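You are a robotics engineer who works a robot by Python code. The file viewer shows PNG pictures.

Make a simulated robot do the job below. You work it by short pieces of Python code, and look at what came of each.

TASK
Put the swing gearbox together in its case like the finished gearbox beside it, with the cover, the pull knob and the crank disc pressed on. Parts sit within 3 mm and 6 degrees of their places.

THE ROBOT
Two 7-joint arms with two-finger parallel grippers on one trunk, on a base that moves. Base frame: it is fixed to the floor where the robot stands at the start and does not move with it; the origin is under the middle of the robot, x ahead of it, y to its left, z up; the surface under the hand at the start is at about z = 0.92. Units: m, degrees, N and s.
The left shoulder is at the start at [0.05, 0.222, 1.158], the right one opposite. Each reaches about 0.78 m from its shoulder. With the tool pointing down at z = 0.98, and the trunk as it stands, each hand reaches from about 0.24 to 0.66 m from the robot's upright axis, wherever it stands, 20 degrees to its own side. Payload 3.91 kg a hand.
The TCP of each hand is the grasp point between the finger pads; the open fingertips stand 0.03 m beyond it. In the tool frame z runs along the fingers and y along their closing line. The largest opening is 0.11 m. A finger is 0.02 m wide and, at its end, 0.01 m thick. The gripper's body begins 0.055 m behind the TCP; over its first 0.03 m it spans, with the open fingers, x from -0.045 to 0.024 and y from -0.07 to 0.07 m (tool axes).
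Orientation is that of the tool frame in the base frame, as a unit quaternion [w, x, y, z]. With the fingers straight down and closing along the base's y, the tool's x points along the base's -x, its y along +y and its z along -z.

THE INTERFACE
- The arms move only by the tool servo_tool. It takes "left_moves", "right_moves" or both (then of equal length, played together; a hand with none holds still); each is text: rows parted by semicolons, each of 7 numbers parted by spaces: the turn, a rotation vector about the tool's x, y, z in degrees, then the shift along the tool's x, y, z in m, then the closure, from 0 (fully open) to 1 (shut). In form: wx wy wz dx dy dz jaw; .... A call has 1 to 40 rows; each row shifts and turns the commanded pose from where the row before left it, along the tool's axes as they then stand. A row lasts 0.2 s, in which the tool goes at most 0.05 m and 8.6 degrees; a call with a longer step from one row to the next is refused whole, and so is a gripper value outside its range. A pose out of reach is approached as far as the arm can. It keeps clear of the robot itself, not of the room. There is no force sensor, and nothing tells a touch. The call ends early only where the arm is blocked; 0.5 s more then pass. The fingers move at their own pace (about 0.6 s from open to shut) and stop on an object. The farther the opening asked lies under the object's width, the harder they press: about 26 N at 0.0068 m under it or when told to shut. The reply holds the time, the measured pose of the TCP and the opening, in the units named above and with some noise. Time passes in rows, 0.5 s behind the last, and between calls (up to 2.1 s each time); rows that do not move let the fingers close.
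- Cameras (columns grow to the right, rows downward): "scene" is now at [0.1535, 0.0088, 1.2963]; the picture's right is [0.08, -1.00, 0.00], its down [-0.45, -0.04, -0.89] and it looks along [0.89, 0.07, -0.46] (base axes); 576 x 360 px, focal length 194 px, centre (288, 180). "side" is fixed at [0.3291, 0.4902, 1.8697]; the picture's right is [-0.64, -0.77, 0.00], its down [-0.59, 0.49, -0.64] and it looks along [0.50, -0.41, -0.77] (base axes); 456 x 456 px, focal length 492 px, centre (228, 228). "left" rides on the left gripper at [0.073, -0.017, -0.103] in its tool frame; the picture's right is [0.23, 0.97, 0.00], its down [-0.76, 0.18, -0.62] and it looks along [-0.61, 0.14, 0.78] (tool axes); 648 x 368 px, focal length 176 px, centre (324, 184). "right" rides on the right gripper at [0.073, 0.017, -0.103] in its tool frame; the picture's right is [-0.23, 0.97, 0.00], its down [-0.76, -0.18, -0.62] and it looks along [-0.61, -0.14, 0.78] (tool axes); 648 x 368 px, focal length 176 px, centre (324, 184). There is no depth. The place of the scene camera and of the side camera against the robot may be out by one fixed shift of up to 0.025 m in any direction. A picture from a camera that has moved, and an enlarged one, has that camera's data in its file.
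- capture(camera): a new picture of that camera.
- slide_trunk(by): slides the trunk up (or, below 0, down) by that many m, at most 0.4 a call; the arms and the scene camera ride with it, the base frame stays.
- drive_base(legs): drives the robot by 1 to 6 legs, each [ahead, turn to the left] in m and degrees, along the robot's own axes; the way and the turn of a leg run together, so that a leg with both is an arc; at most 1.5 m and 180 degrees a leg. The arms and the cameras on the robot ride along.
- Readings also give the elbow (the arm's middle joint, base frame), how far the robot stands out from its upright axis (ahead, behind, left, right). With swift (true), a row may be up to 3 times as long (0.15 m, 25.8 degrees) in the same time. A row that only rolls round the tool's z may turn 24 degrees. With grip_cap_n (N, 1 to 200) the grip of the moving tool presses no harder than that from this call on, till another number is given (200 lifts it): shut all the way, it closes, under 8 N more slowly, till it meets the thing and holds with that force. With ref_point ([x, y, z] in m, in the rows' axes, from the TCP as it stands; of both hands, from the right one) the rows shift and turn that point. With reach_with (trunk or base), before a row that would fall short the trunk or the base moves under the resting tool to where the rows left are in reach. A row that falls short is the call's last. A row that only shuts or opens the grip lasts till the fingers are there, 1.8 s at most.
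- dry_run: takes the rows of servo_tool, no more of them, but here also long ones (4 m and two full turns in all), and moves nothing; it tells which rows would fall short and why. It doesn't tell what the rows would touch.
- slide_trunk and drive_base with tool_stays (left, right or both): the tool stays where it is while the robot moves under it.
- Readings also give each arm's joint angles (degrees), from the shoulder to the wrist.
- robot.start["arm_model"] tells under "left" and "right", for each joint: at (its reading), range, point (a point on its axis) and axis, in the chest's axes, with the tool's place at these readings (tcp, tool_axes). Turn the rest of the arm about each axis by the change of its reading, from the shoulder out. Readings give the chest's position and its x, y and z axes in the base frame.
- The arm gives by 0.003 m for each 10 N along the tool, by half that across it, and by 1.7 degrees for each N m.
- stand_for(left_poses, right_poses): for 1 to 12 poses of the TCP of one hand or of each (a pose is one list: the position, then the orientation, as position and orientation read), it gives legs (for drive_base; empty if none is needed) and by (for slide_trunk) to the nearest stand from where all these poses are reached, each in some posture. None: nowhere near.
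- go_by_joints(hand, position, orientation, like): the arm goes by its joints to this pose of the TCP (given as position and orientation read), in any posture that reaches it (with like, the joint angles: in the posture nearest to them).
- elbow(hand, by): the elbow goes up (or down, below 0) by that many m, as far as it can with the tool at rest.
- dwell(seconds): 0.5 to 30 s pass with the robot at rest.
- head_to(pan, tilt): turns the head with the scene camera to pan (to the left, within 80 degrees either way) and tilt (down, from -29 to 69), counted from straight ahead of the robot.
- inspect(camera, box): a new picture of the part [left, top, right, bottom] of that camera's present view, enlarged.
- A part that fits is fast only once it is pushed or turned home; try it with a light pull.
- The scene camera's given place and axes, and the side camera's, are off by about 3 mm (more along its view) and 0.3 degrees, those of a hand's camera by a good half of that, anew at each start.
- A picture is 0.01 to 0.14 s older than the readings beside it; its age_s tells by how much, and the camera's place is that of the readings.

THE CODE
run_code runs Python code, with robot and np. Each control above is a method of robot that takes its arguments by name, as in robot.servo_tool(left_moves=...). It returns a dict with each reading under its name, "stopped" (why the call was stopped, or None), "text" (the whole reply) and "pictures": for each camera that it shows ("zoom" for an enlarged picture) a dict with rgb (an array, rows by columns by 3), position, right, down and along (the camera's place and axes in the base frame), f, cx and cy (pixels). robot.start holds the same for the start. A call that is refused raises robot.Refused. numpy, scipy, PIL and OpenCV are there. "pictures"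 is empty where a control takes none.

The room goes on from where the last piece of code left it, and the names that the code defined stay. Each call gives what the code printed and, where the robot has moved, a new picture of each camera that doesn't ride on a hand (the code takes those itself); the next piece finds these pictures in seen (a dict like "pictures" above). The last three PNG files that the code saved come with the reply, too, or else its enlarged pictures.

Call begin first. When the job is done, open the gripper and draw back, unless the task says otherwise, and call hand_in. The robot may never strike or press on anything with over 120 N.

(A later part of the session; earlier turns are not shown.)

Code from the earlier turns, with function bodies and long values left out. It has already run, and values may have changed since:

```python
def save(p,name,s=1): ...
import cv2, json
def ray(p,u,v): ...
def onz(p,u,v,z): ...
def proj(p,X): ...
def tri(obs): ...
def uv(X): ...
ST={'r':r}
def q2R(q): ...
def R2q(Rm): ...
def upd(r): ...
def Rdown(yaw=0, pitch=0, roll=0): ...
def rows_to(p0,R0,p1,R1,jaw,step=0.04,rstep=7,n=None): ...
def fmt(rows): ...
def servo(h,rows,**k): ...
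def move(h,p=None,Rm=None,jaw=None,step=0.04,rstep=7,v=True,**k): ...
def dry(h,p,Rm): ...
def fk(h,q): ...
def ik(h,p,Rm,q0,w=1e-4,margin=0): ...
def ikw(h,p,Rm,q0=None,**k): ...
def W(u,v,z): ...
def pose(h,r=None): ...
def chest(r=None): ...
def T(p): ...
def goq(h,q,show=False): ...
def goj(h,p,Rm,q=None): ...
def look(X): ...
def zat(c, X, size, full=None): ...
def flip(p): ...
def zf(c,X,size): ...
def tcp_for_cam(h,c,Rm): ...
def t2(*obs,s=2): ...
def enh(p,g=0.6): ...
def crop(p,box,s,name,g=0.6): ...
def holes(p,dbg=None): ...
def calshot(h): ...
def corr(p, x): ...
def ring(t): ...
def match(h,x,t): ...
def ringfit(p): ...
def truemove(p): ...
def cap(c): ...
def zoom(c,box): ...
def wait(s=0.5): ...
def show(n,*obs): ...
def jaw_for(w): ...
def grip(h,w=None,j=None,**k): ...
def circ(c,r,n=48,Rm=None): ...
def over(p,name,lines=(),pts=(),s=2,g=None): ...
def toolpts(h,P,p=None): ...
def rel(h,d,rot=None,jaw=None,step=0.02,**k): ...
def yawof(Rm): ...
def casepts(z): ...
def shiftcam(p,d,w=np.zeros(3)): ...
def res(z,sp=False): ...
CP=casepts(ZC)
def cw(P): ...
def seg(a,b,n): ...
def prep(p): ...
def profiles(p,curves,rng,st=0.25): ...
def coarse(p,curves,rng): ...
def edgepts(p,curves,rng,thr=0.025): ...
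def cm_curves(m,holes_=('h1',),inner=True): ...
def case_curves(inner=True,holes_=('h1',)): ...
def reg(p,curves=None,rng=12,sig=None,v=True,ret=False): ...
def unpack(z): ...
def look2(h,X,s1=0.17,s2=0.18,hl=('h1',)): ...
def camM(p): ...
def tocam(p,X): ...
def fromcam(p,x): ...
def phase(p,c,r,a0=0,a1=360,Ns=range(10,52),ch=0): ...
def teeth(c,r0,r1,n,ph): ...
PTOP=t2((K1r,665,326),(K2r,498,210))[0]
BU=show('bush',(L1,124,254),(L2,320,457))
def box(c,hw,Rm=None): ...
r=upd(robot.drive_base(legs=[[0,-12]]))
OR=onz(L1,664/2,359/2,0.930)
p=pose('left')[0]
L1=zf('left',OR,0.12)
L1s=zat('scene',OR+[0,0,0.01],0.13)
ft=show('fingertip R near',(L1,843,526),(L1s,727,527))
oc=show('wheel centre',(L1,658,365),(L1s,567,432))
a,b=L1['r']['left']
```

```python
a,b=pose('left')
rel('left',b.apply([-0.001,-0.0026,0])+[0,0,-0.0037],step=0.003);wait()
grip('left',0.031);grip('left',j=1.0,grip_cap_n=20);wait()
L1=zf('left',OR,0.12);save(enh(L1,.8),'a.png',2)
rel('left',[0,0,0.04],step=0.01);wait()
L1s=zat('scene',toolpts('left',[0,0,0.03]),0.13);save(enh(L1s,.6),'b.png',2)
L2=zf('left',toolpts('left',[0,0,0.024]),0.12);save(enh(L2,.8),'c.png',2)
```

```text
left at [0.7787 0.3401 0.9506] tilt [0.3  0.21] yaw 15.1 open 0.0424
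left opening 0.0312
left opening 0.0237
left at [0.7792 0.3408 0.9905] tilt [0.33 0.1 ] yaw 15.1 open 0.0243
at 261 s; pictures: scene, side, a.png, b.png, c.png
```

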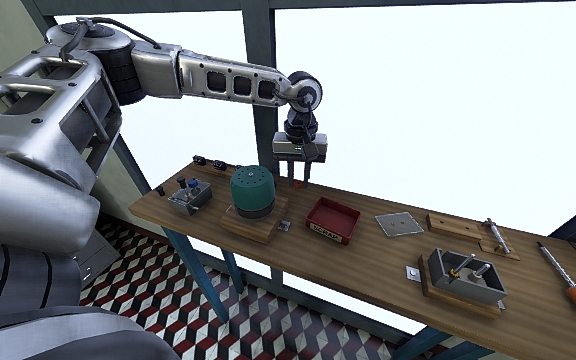

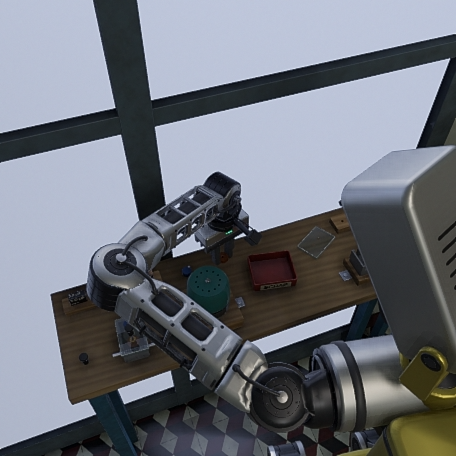

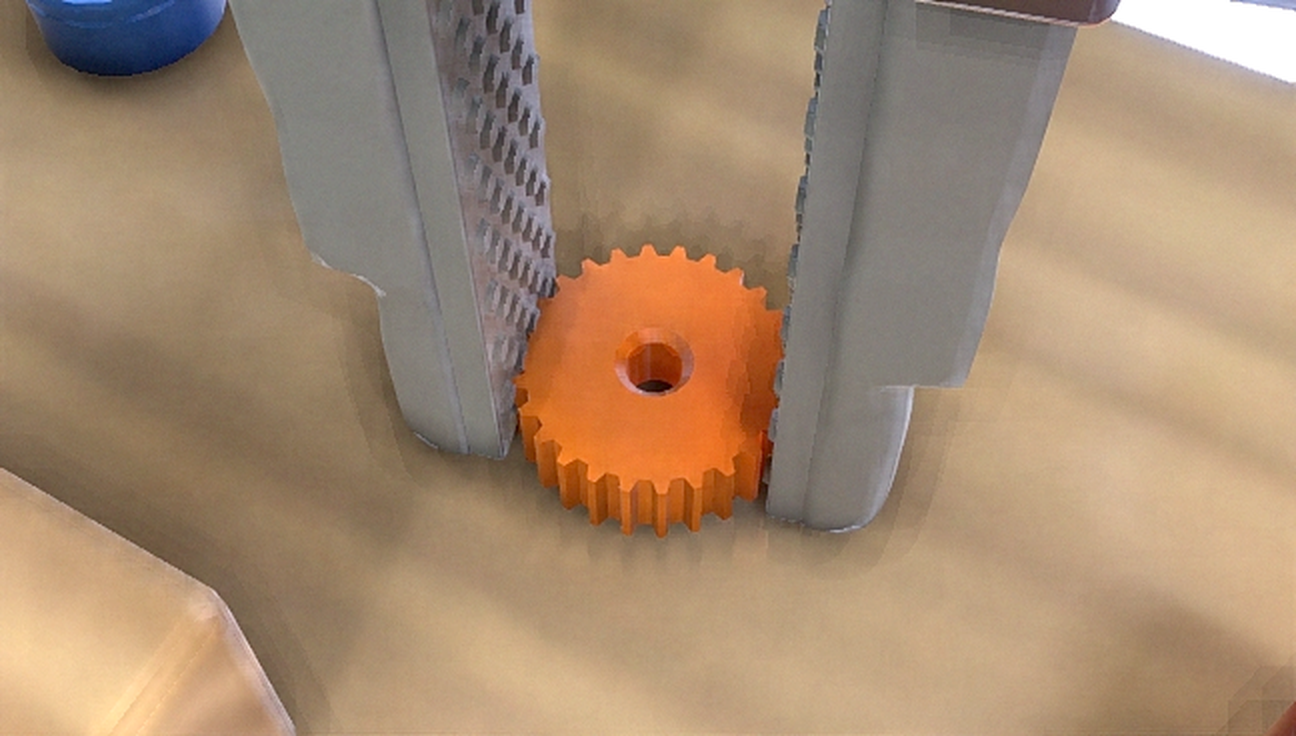

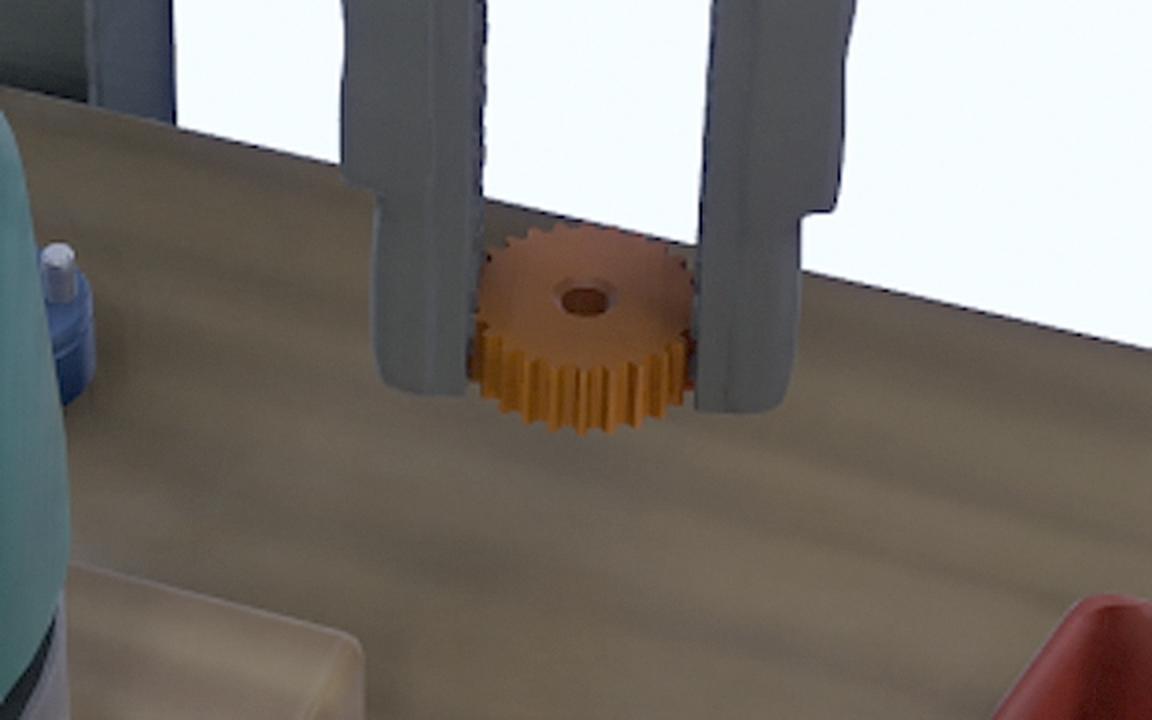

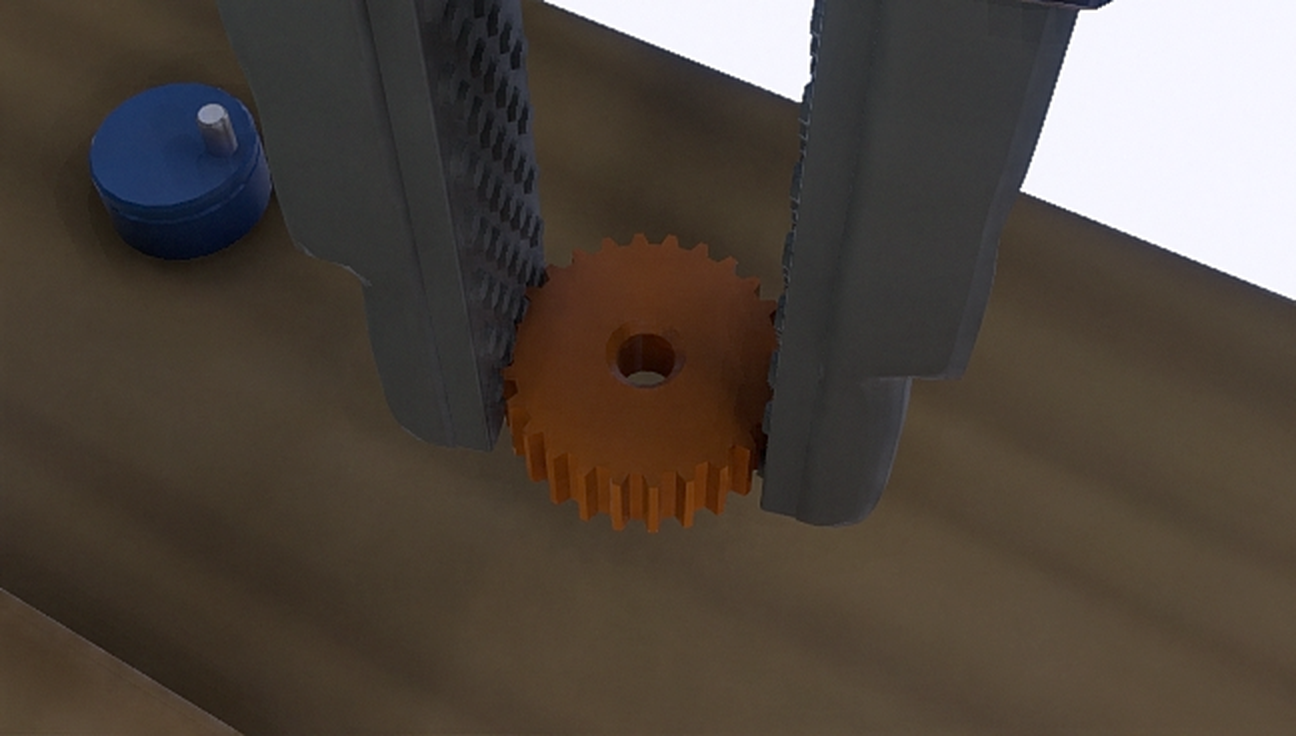

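```python
move('left',[0.775,0.32,1.10],Rdown(15))
move('left',[0.70,0.15,1.10],Rdown(45))
move('left',[0.656,0.034,1.09],Rdown(65))
rel('left',[0,0,-0.03]);
look([0.657,0.03,0.99]);wait()
print(ST['r']['left_joint angles'])
K1r,K2r=look2('left',[0.657,0.026,0.995],s1=0.17,s2=0.18,hl=())
ax=np.array([PTOP,PTOP+[0,0,0.03]])
for p,n in[(K1r,'a.png'),(K2r,'b.png')]: over(p,n,case_curves(holes_=())+[ax],[PTOP],g=0.8)
```

```text
left at [0.7735 0.3188 1.0984] err mm [-1.5 -1.2 -1.6] rot err [ 0.21 -0.3   0.06] open 0.0243
left at [0.7006 0.1495 1.0998] err mm [ 0.6 -0.5 -0.2] rot err [-0.35 -0.08 -0.01] open 0.0243
left at [0.6526 0.0344 1.09  ] err mm [-3.4  0.4  0. ] rot err [ 0.26  0.23 -0.24] open 0.0243
left at [0.6547 0.0342 1.0627] tilt [-0.07  0.25] yaw 64.8 open 0.0243
[121.1, -4.0, -109.4, 80.1, -54.7, 77.3, -28.7]
reg left [-1.2 -0.4 -1.1 -0.6  1.1  0.4] inl 94 / 184
reg scene [-0.5 -1.  -1.   0.2  0.3 -0.6] inl 174 / 184
at 267 s; pictures: scene, side, a.png, b.png
```

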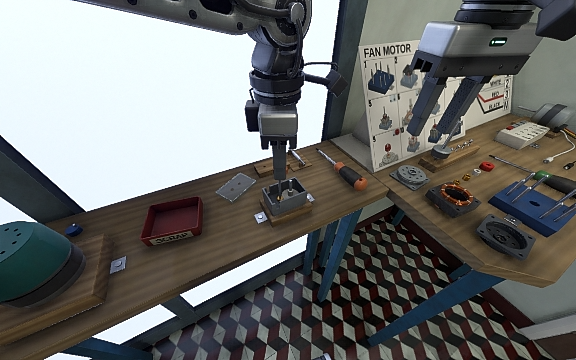

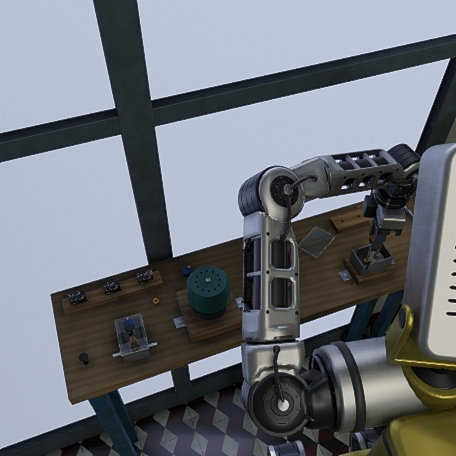

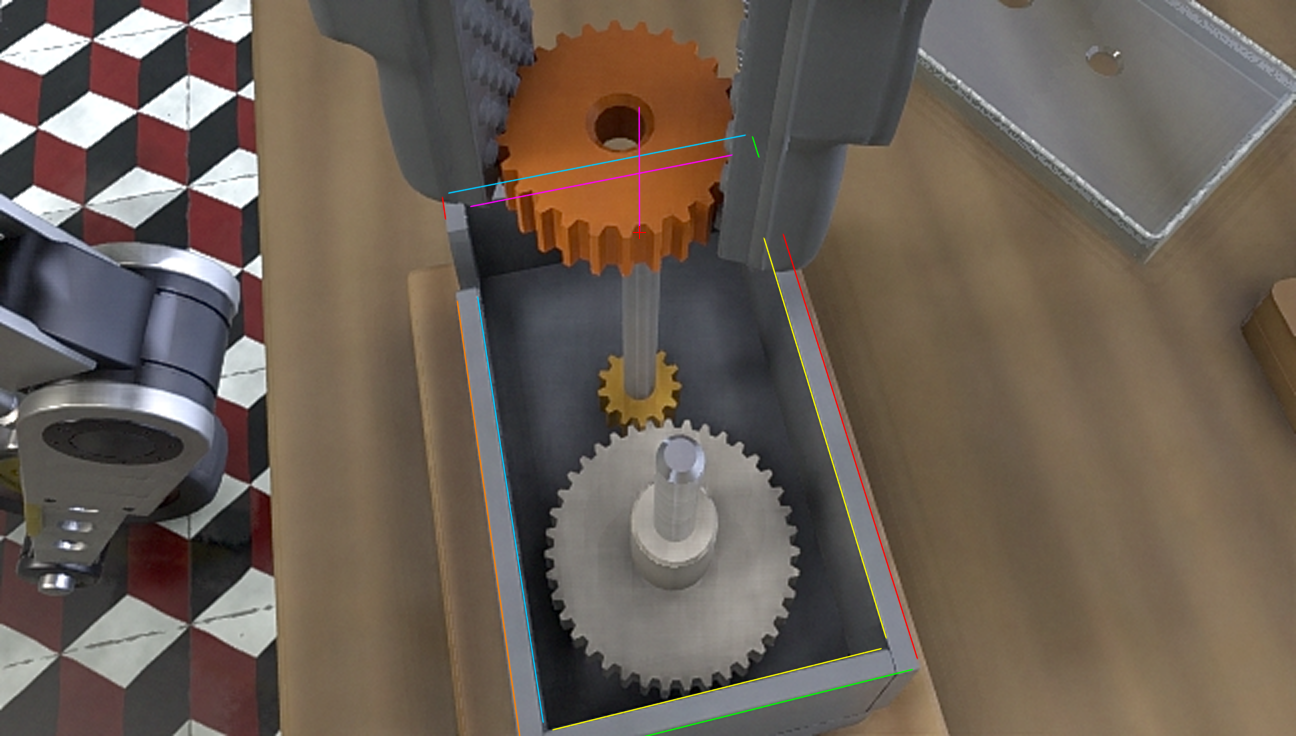

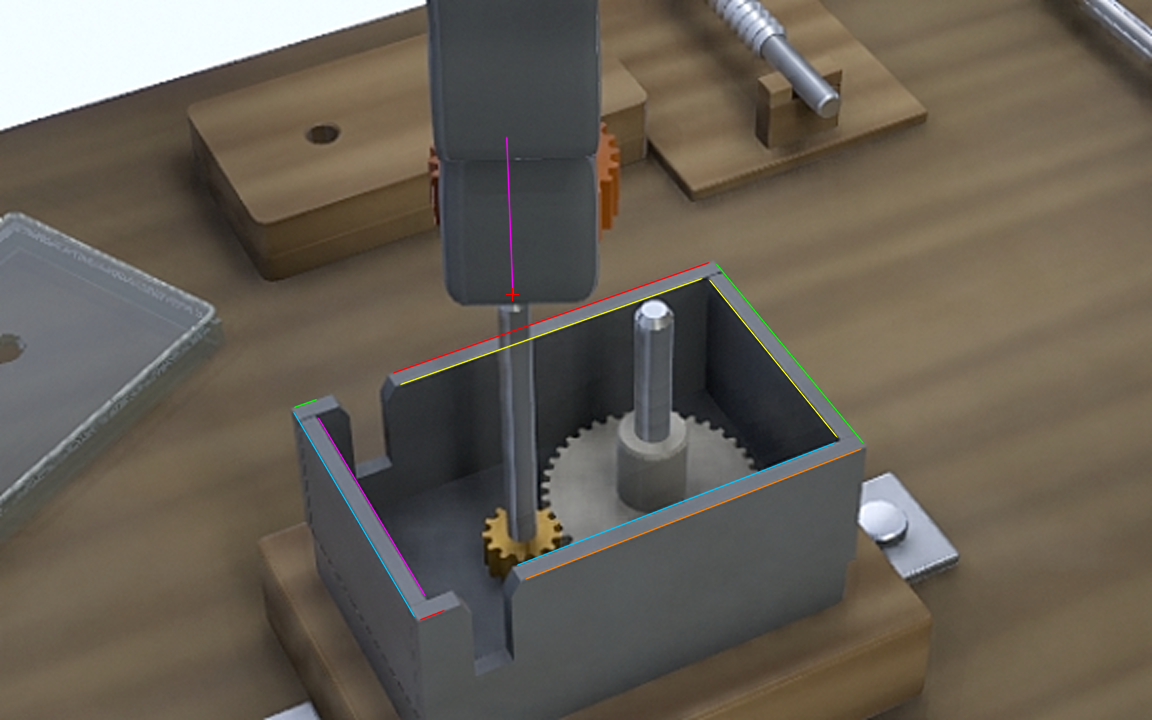

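```python
WC,e=t2((K1r,621,122),(K2r,525,165));print(WC,e)
Xa=onz(L1,654/2,361/2,0.9293);print('from pick',fromcam(K1r,tocam(L1,Xa)))
over(K2r,'c.png',[circ(WC,0.0133),circ(WC-[0,0,0.009],0.0133)],g=0.8)
PART=tocam(K1r,WC)
rel('left',[*(PTOP[:2]-WC[:2]),PTOP[2]+0.0115-WC[2]],step=0.005);wait()
K1r,K2r=look2('left',[0.657,0.026,0.995],s1=0.17,s2=0.18,hl=())
WC=fromcam(K1r,PART);print(WC,(WC-PTOP)*1000)
for p,n in[(K1r,'a.png'),(K2r,'b.png')]: over(p,n,[circ(WC,0.0133),circ(WC-[0,0,0.009],0.0133),ax],[PTOP],g=0.8)
```

```text
[0.6544 0.0347 1.0397] [[np.float64(-4.6), np.float64(7.6)], [np.float64(-5.6), np.float64(-3.4)]]
from pick [0.6547 0.0346 1.0414]
left at [0.6587 0.0363 1.0467] tilt [-0.07  0.25] yaw 64.8 open 0.0243
reg left [-1.4  0.3 -0.7  0.3  1.2  0.8] inl 93 / 184
reg scene [-0.5 -1.  -1.   0.2  0.3 -0.6] inl 155 / 184
[0.6567 0.0355 1.0243] [-0.3376  0.2183 11.8628]
at 269 s; pictures: scene, side, c.png, a.png, b.png
```

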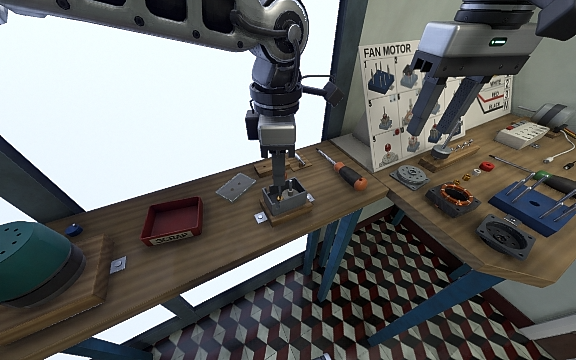

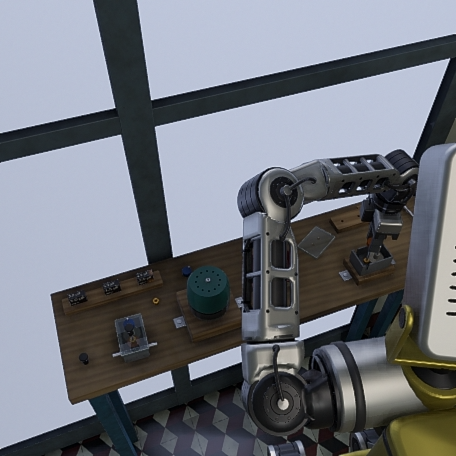

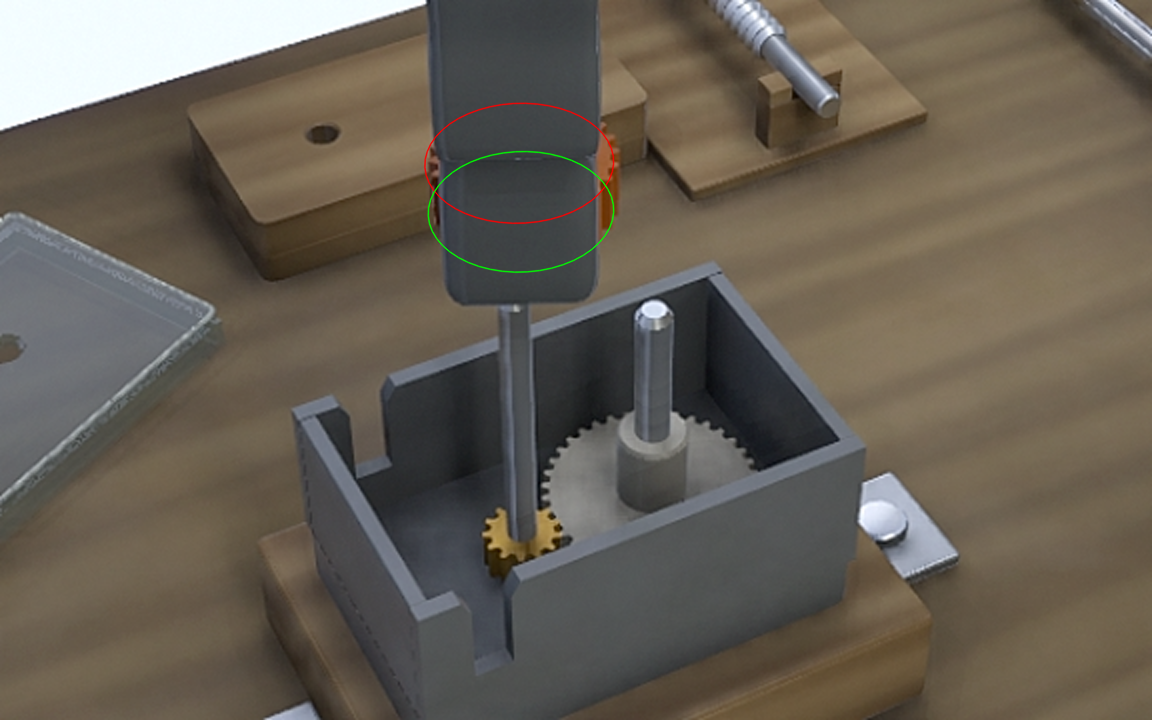

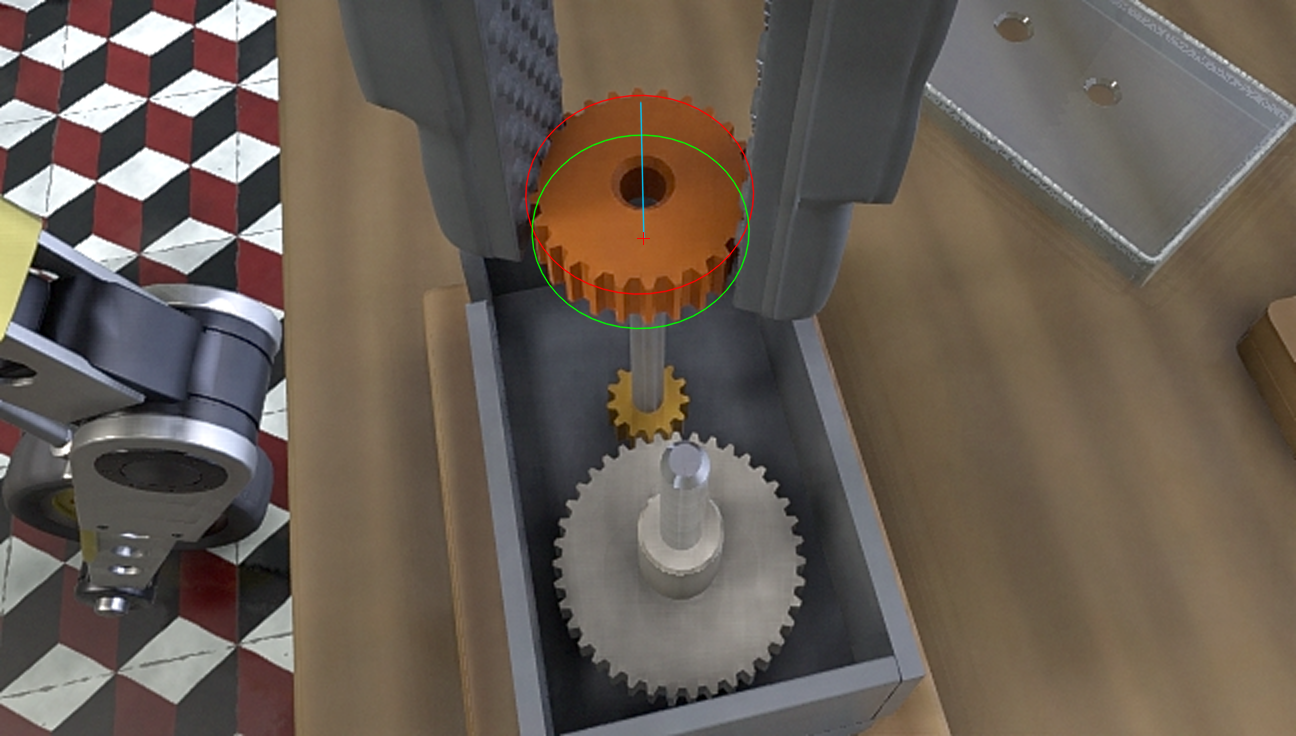

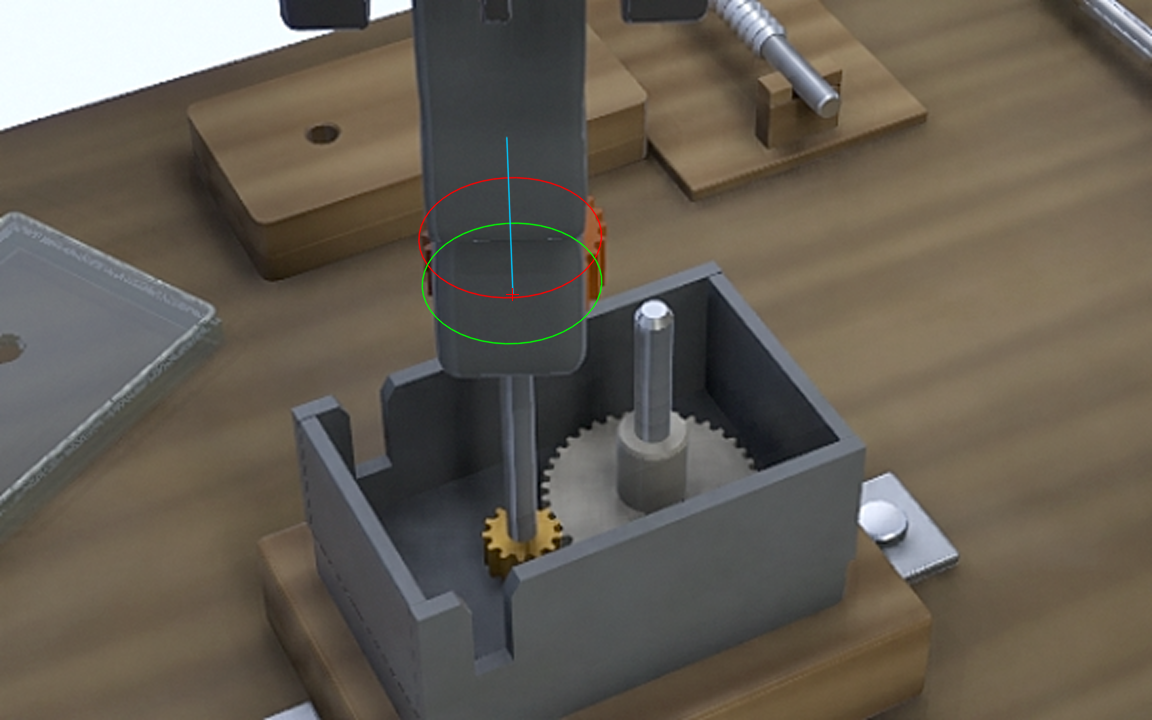

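```python
rel('left',[0.0002,0.0003,-0.016],step=0.0015);wait()
K1r,K2r=look2('left',[0.657,0.026,0.99],s1=0.17,s2=0.18,hl=())
WC=fromcam(K1r,PART);print(WC,(WC-PTOP)*1000)
for p,n in[(K1r,'a.png'),(K2r,'b.png')]: over(p,n,[circ(WC,0.0133)],[PTOP],g=0.8)
```

```text
left at [0.6578 0.037  1.0309] tilt [-0.07  0.25] yaw 64.7 open 0.0243
reg left [-1.  -0.5 -0.6 -0.5  0.7  0.7] inl 113 / 184
reg scene [-0.5 -0.9 -0.9  0.1  0.2 -0.4] inl 154 / 184
[0.6573 0.0368 1.0079] [ 0.296   1.515  -4.5708]
at 272 s; pictures: scene, side, a.png, b.png
```

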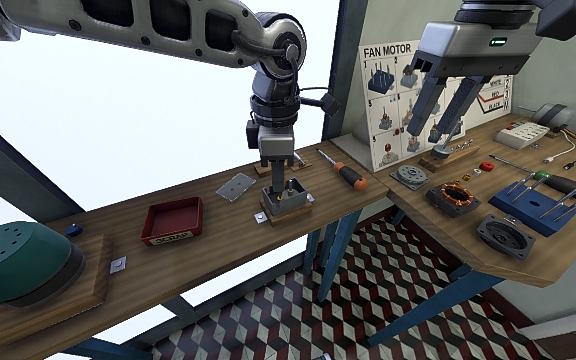

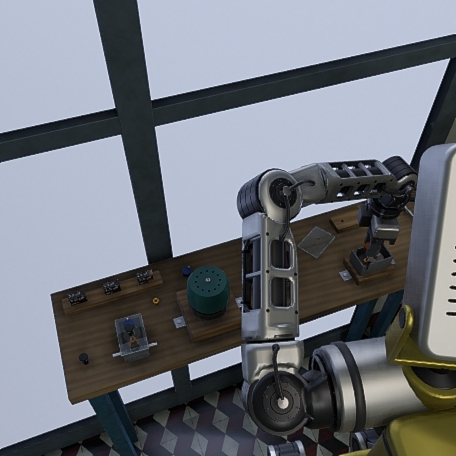

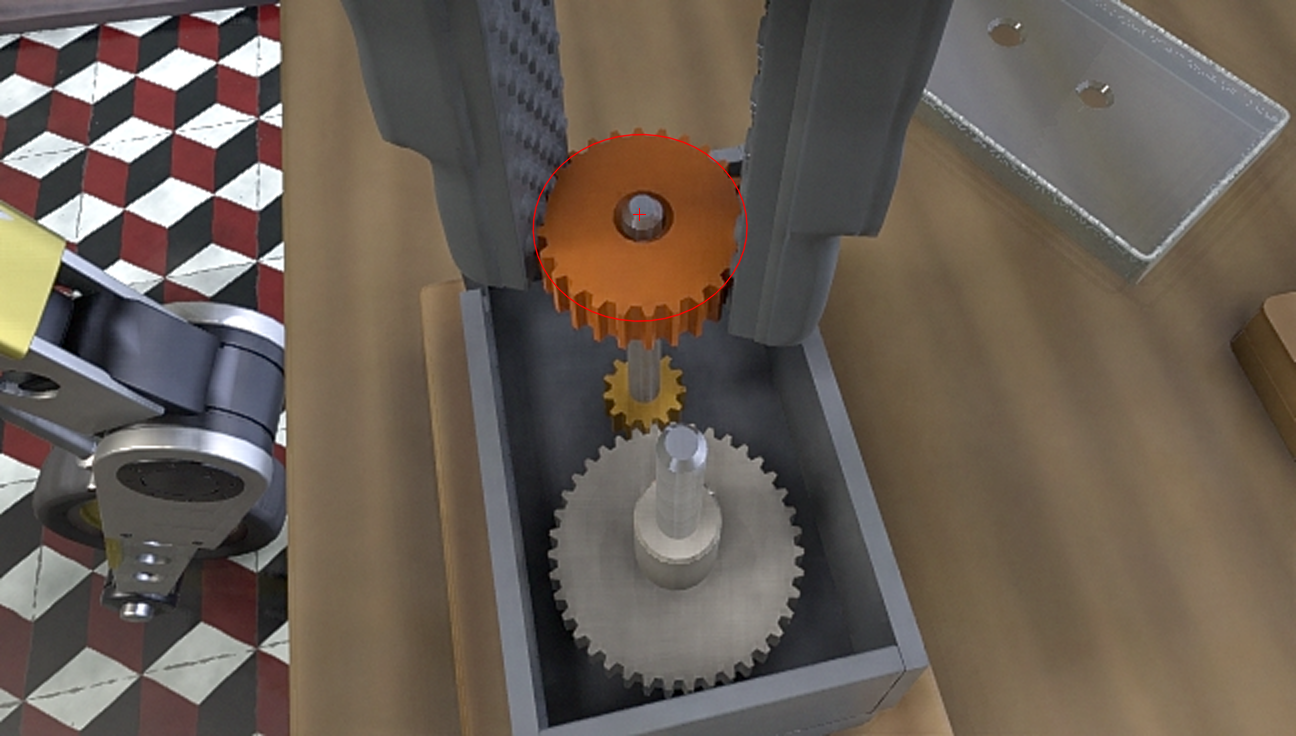

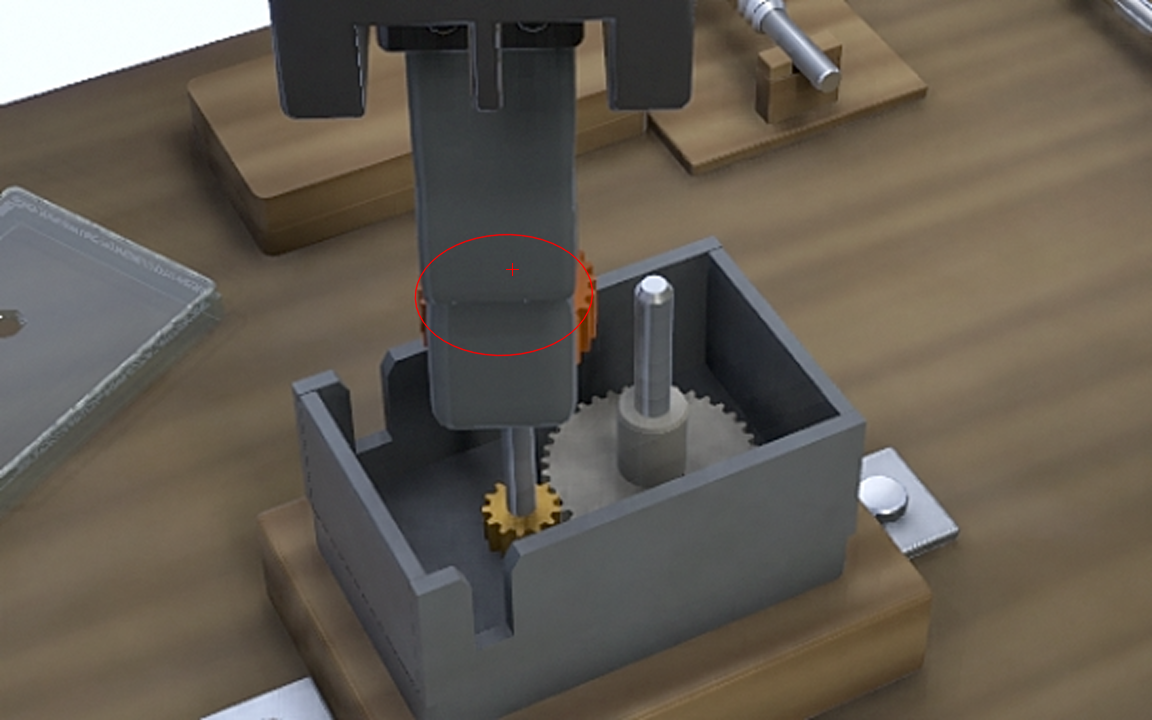

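```python
rel('left',[-0.0003,-0.0009,-0.0195],step=0.002);wait()
K1r=reg(zf('left',[0.657,0.026,0.98],0.17),case_curves(holes_=()));WC=fromcam(K1r,PART);print(WC,(WC-PTOP)*1000)
save(enh(K1r,.8),'c.png',2)
grip('left',0.032);wait()
rel('left',[0,0,0.05],step=0.01);wait()
K1r,K2r=look2('left',[0.657,0.026,0.98],s1=0.17,s2=0.18,hl=())
WC=CP['h1']+[0,0,0.016]
for p,n in[(K1r,'a.png'),(K2r,'b.png')]: over(p,n,[circ(WC,0.0133)],[PTOP],g=0.8)
```

```text
left at [0.6572 0.0355 1.0106] tilt [-0.07  0.25] yaw 64.7 open 0.0243
reg left [-2.  -1.2 -0.6 -0.3  1.2  1.1] inl 108 / 184
[0.6563 0.0348 0.9891] [ -0.7563  -0.4581 -23.3034]
left opening 0.0318
left at [0.6577 0.0348 1.0615] tilt [-0.15  0.17] yaw 64.8 open 0.0318
reg left [-0.7 -0.1 -0.5  0.   0.6  1. ] inl 151 / 184
reg scene [-0.7 -1.  -0.8  0.2  0.3 -0.6] inl 173 / 184
at 278 s; pictures: scene, side, c.png, a.png, b.png
```

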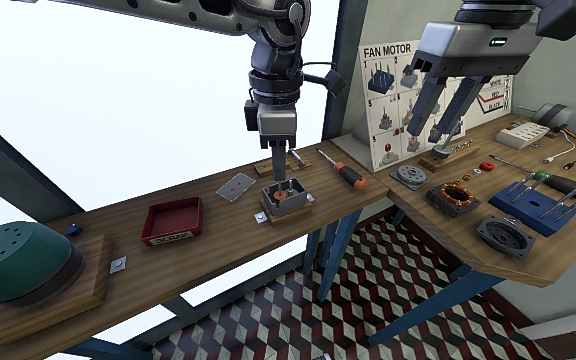

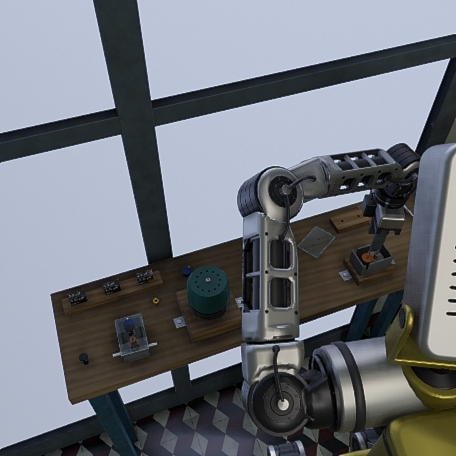

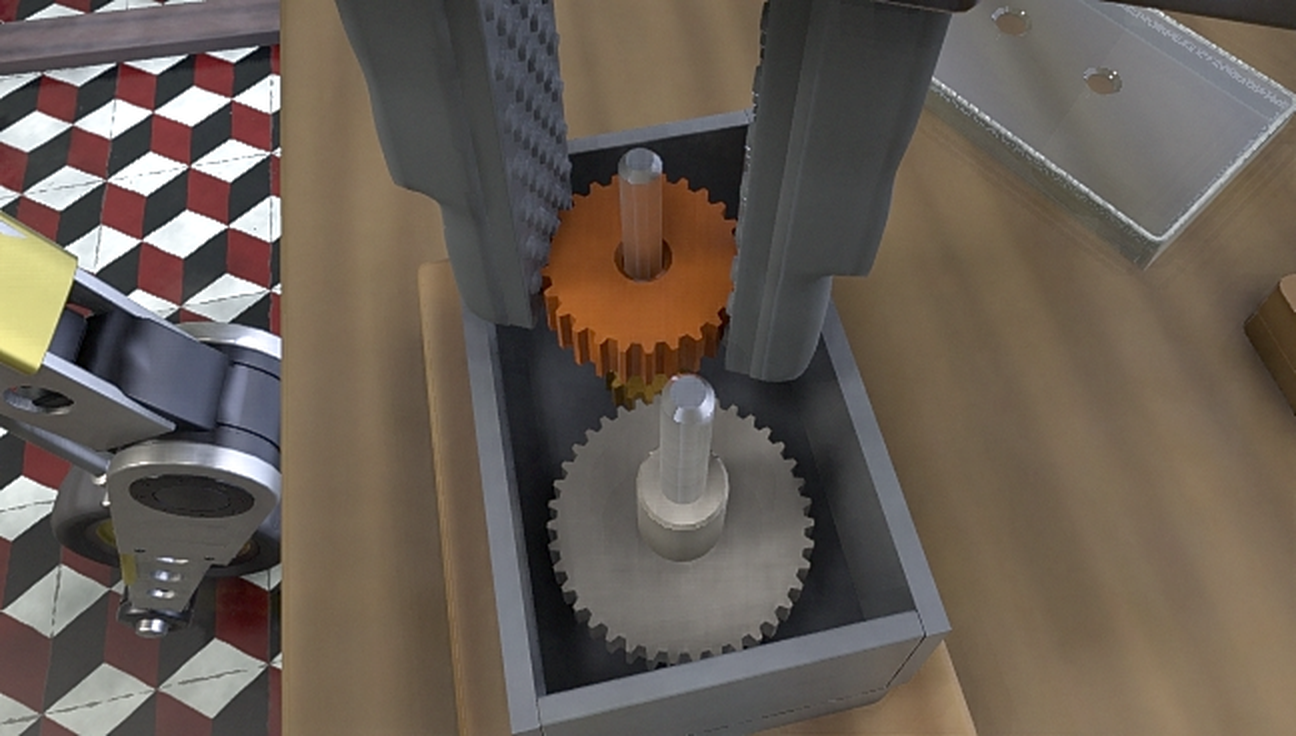

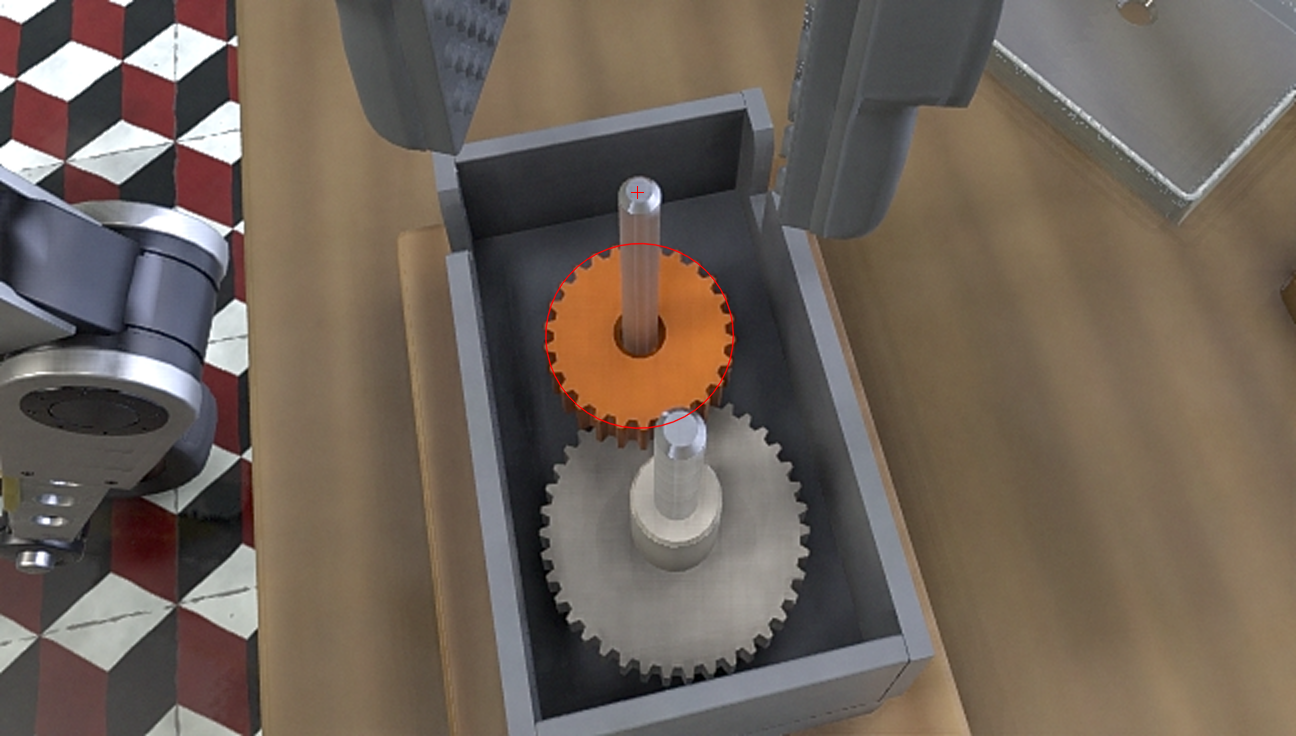

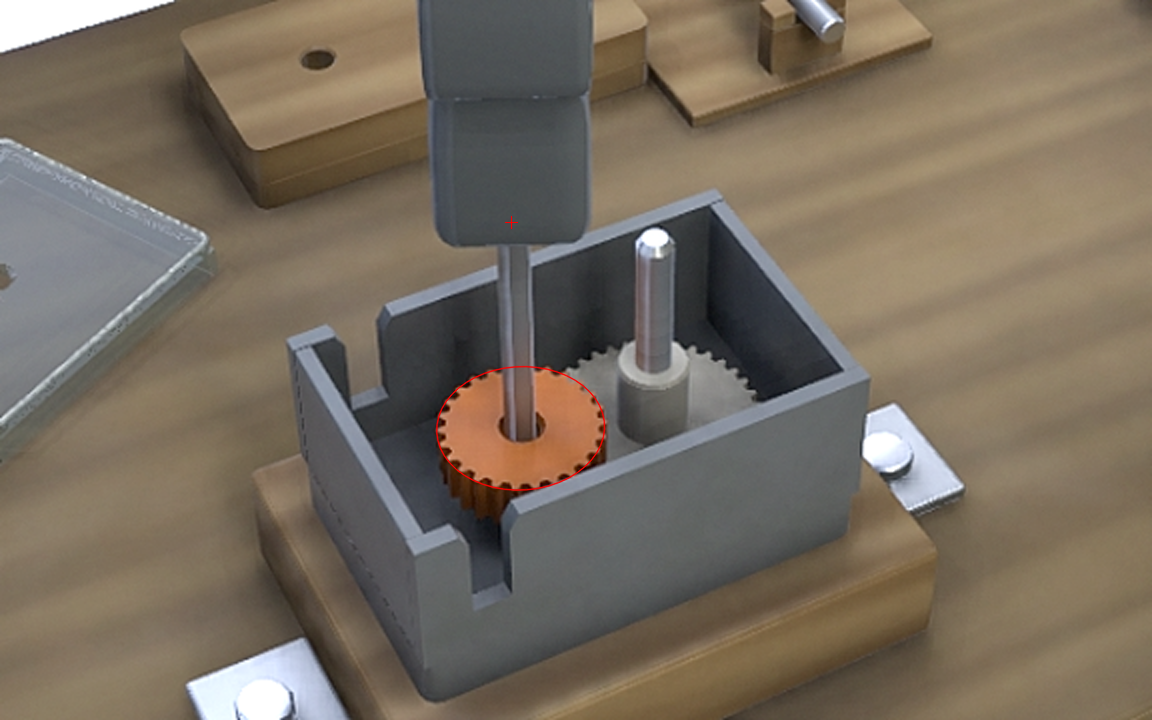

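```python
print(ikw('left',[0.747,0.511,0.952],Rdown(-3),q0=[105,55,-100,100,-75,85,-140]))
move('left',[0.68,0.15,1.13],Rdown(45),jaw=jaw_for(0.026))
move('left',[0.74,0.50,1.13],Rdown(0))
move('left',[0.747,0.511,1.02],Rdown(-3),step=0.02)
look([0.747,0.511,0.95]);wait()
L1=zf('left',BU,0.14);over(L1,'a.png',[circ(BU,0.006),toolpts('left',[[0,0,0.03],[0,0,0.09]],L1)],[BU],g=0.8)
L1s=zat('scene',BU+[0,0,0.06],0.3);over(L1s,'b.png',[circ(BU,0.006),toolpts('left',[[0,0,0.03],[0,0,0.09]],L1)],[BU])
print(ST['r']['left_joint angles'])
```

```text
(array([ 101.461 ,   79.3431, -106.026 ,  106.3695,  -89.3124,   84.8448,
       -144.2481]), np.float64(1.0486375108896368e-05))
left at [0.6799 0.1503 1.1312] err mm [-0.1  0.3  1.2] rot err [-0.12  0.19  0.21] open 0.0258
left at [0.7391 0.5034 1.1301] err mm [-0.9  3.4  0.1] rot err [-0.45 -0.07 -0.03] open 0.0258
left at [0.7479 0.5084 1.0199] err mm [ 0.9 -2.6 -0.1] rot err [ 0.7  -0.02 -0.18] open 0.0258
[118.0, 77.9, -112.8, 105.8, -83.6, 93.3, -144.1]
at 286 s; pictures: scene, side, a.png, b.png
```

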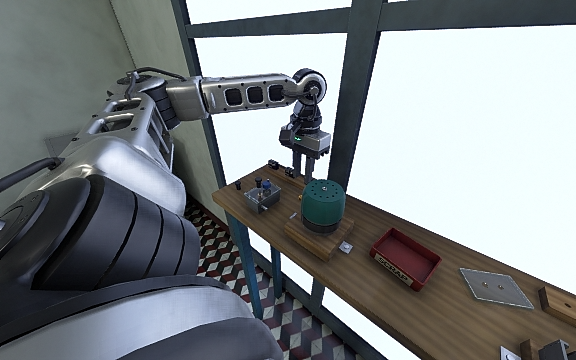

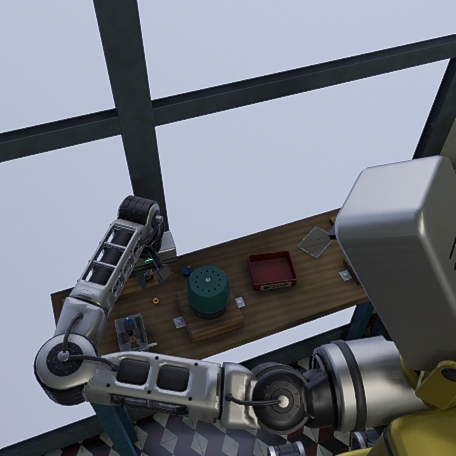

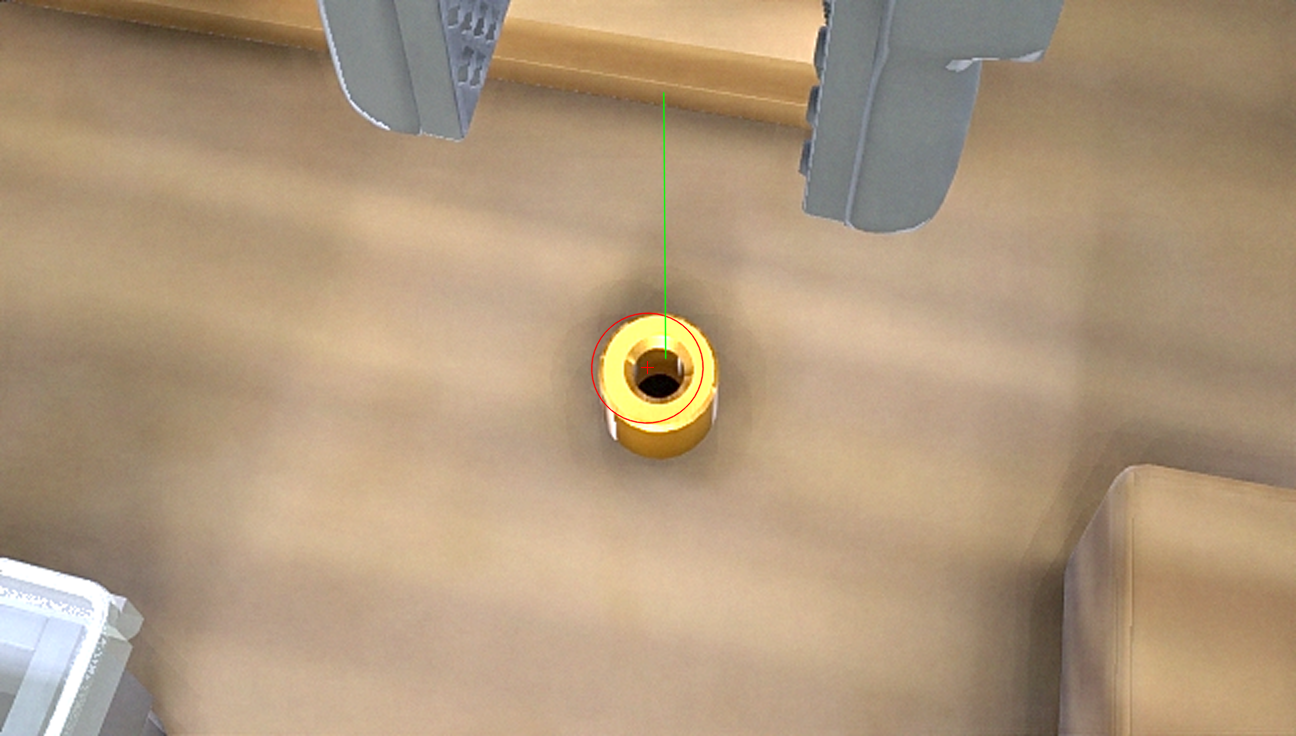

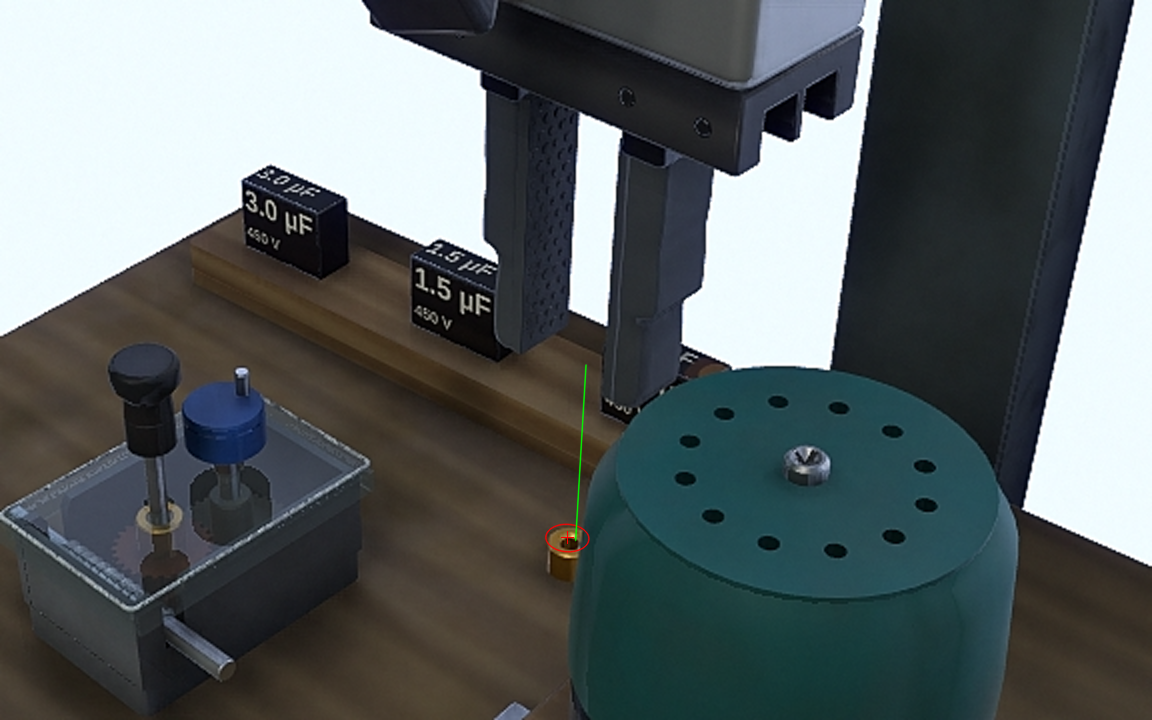

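```python
BU,e=t2((L1,659,369),(L1s,570,543));print(BU,e)
BU=onz(L1,659/2,369/2,0.9298);print(BU)
move('left',[BU[0]-0.0005,BU[1],0.975],Rdown(-3),step=0.012);wait()
L1=zf('left',BU,0.12)
rgb=L1['rgb'].astype(int)
def blob(p,mask,near):
    n,lab,st,ce=cv2.connectedComponentsWithStats(mask.astype(np.uint8));u,v=proj(p,near)
    i=1+np.argmin([np.hypot(*(ce[k]-[u,v]))+(1e4 if st[k,4]<100 else 0) for k in range(1,n)]);return st[i],ce[i]+.5
over(L1,'a.png',[circ(BU,0.0063),toolpts('left',[[0,0,0.03],[0,0,0.045]],L1)],[BU],g=0.8)
p=pose('left')[0]
rel('left',[BU[0]-0.0005-p[0],BU[1]-p[1],0.9512-p[2]],step=0.006);wait()
L1=zf('left',BU,0.12);save(enh(L1,.8),'b.png',2)
```

```text
[0.747  0.5099 0.93  ] [[np.float64(-1.8), np.float64(1.4)], [np.float64(0.8), np.float64(-0.2)]]
[0.7473 0.5098 0.9298]
left at [0.7461 0.5119 0.9724] err mm [-0.6  2.1 -2.6] rot err [-0.14  0.21  0.05] open 0.0258
left at [0.7481 0.5086 0.953 ] tilt [-0.21 -0.14] yaw -3.0 open 0.0258
at 289 s; pictures: scene, side, a.png, b.png
```

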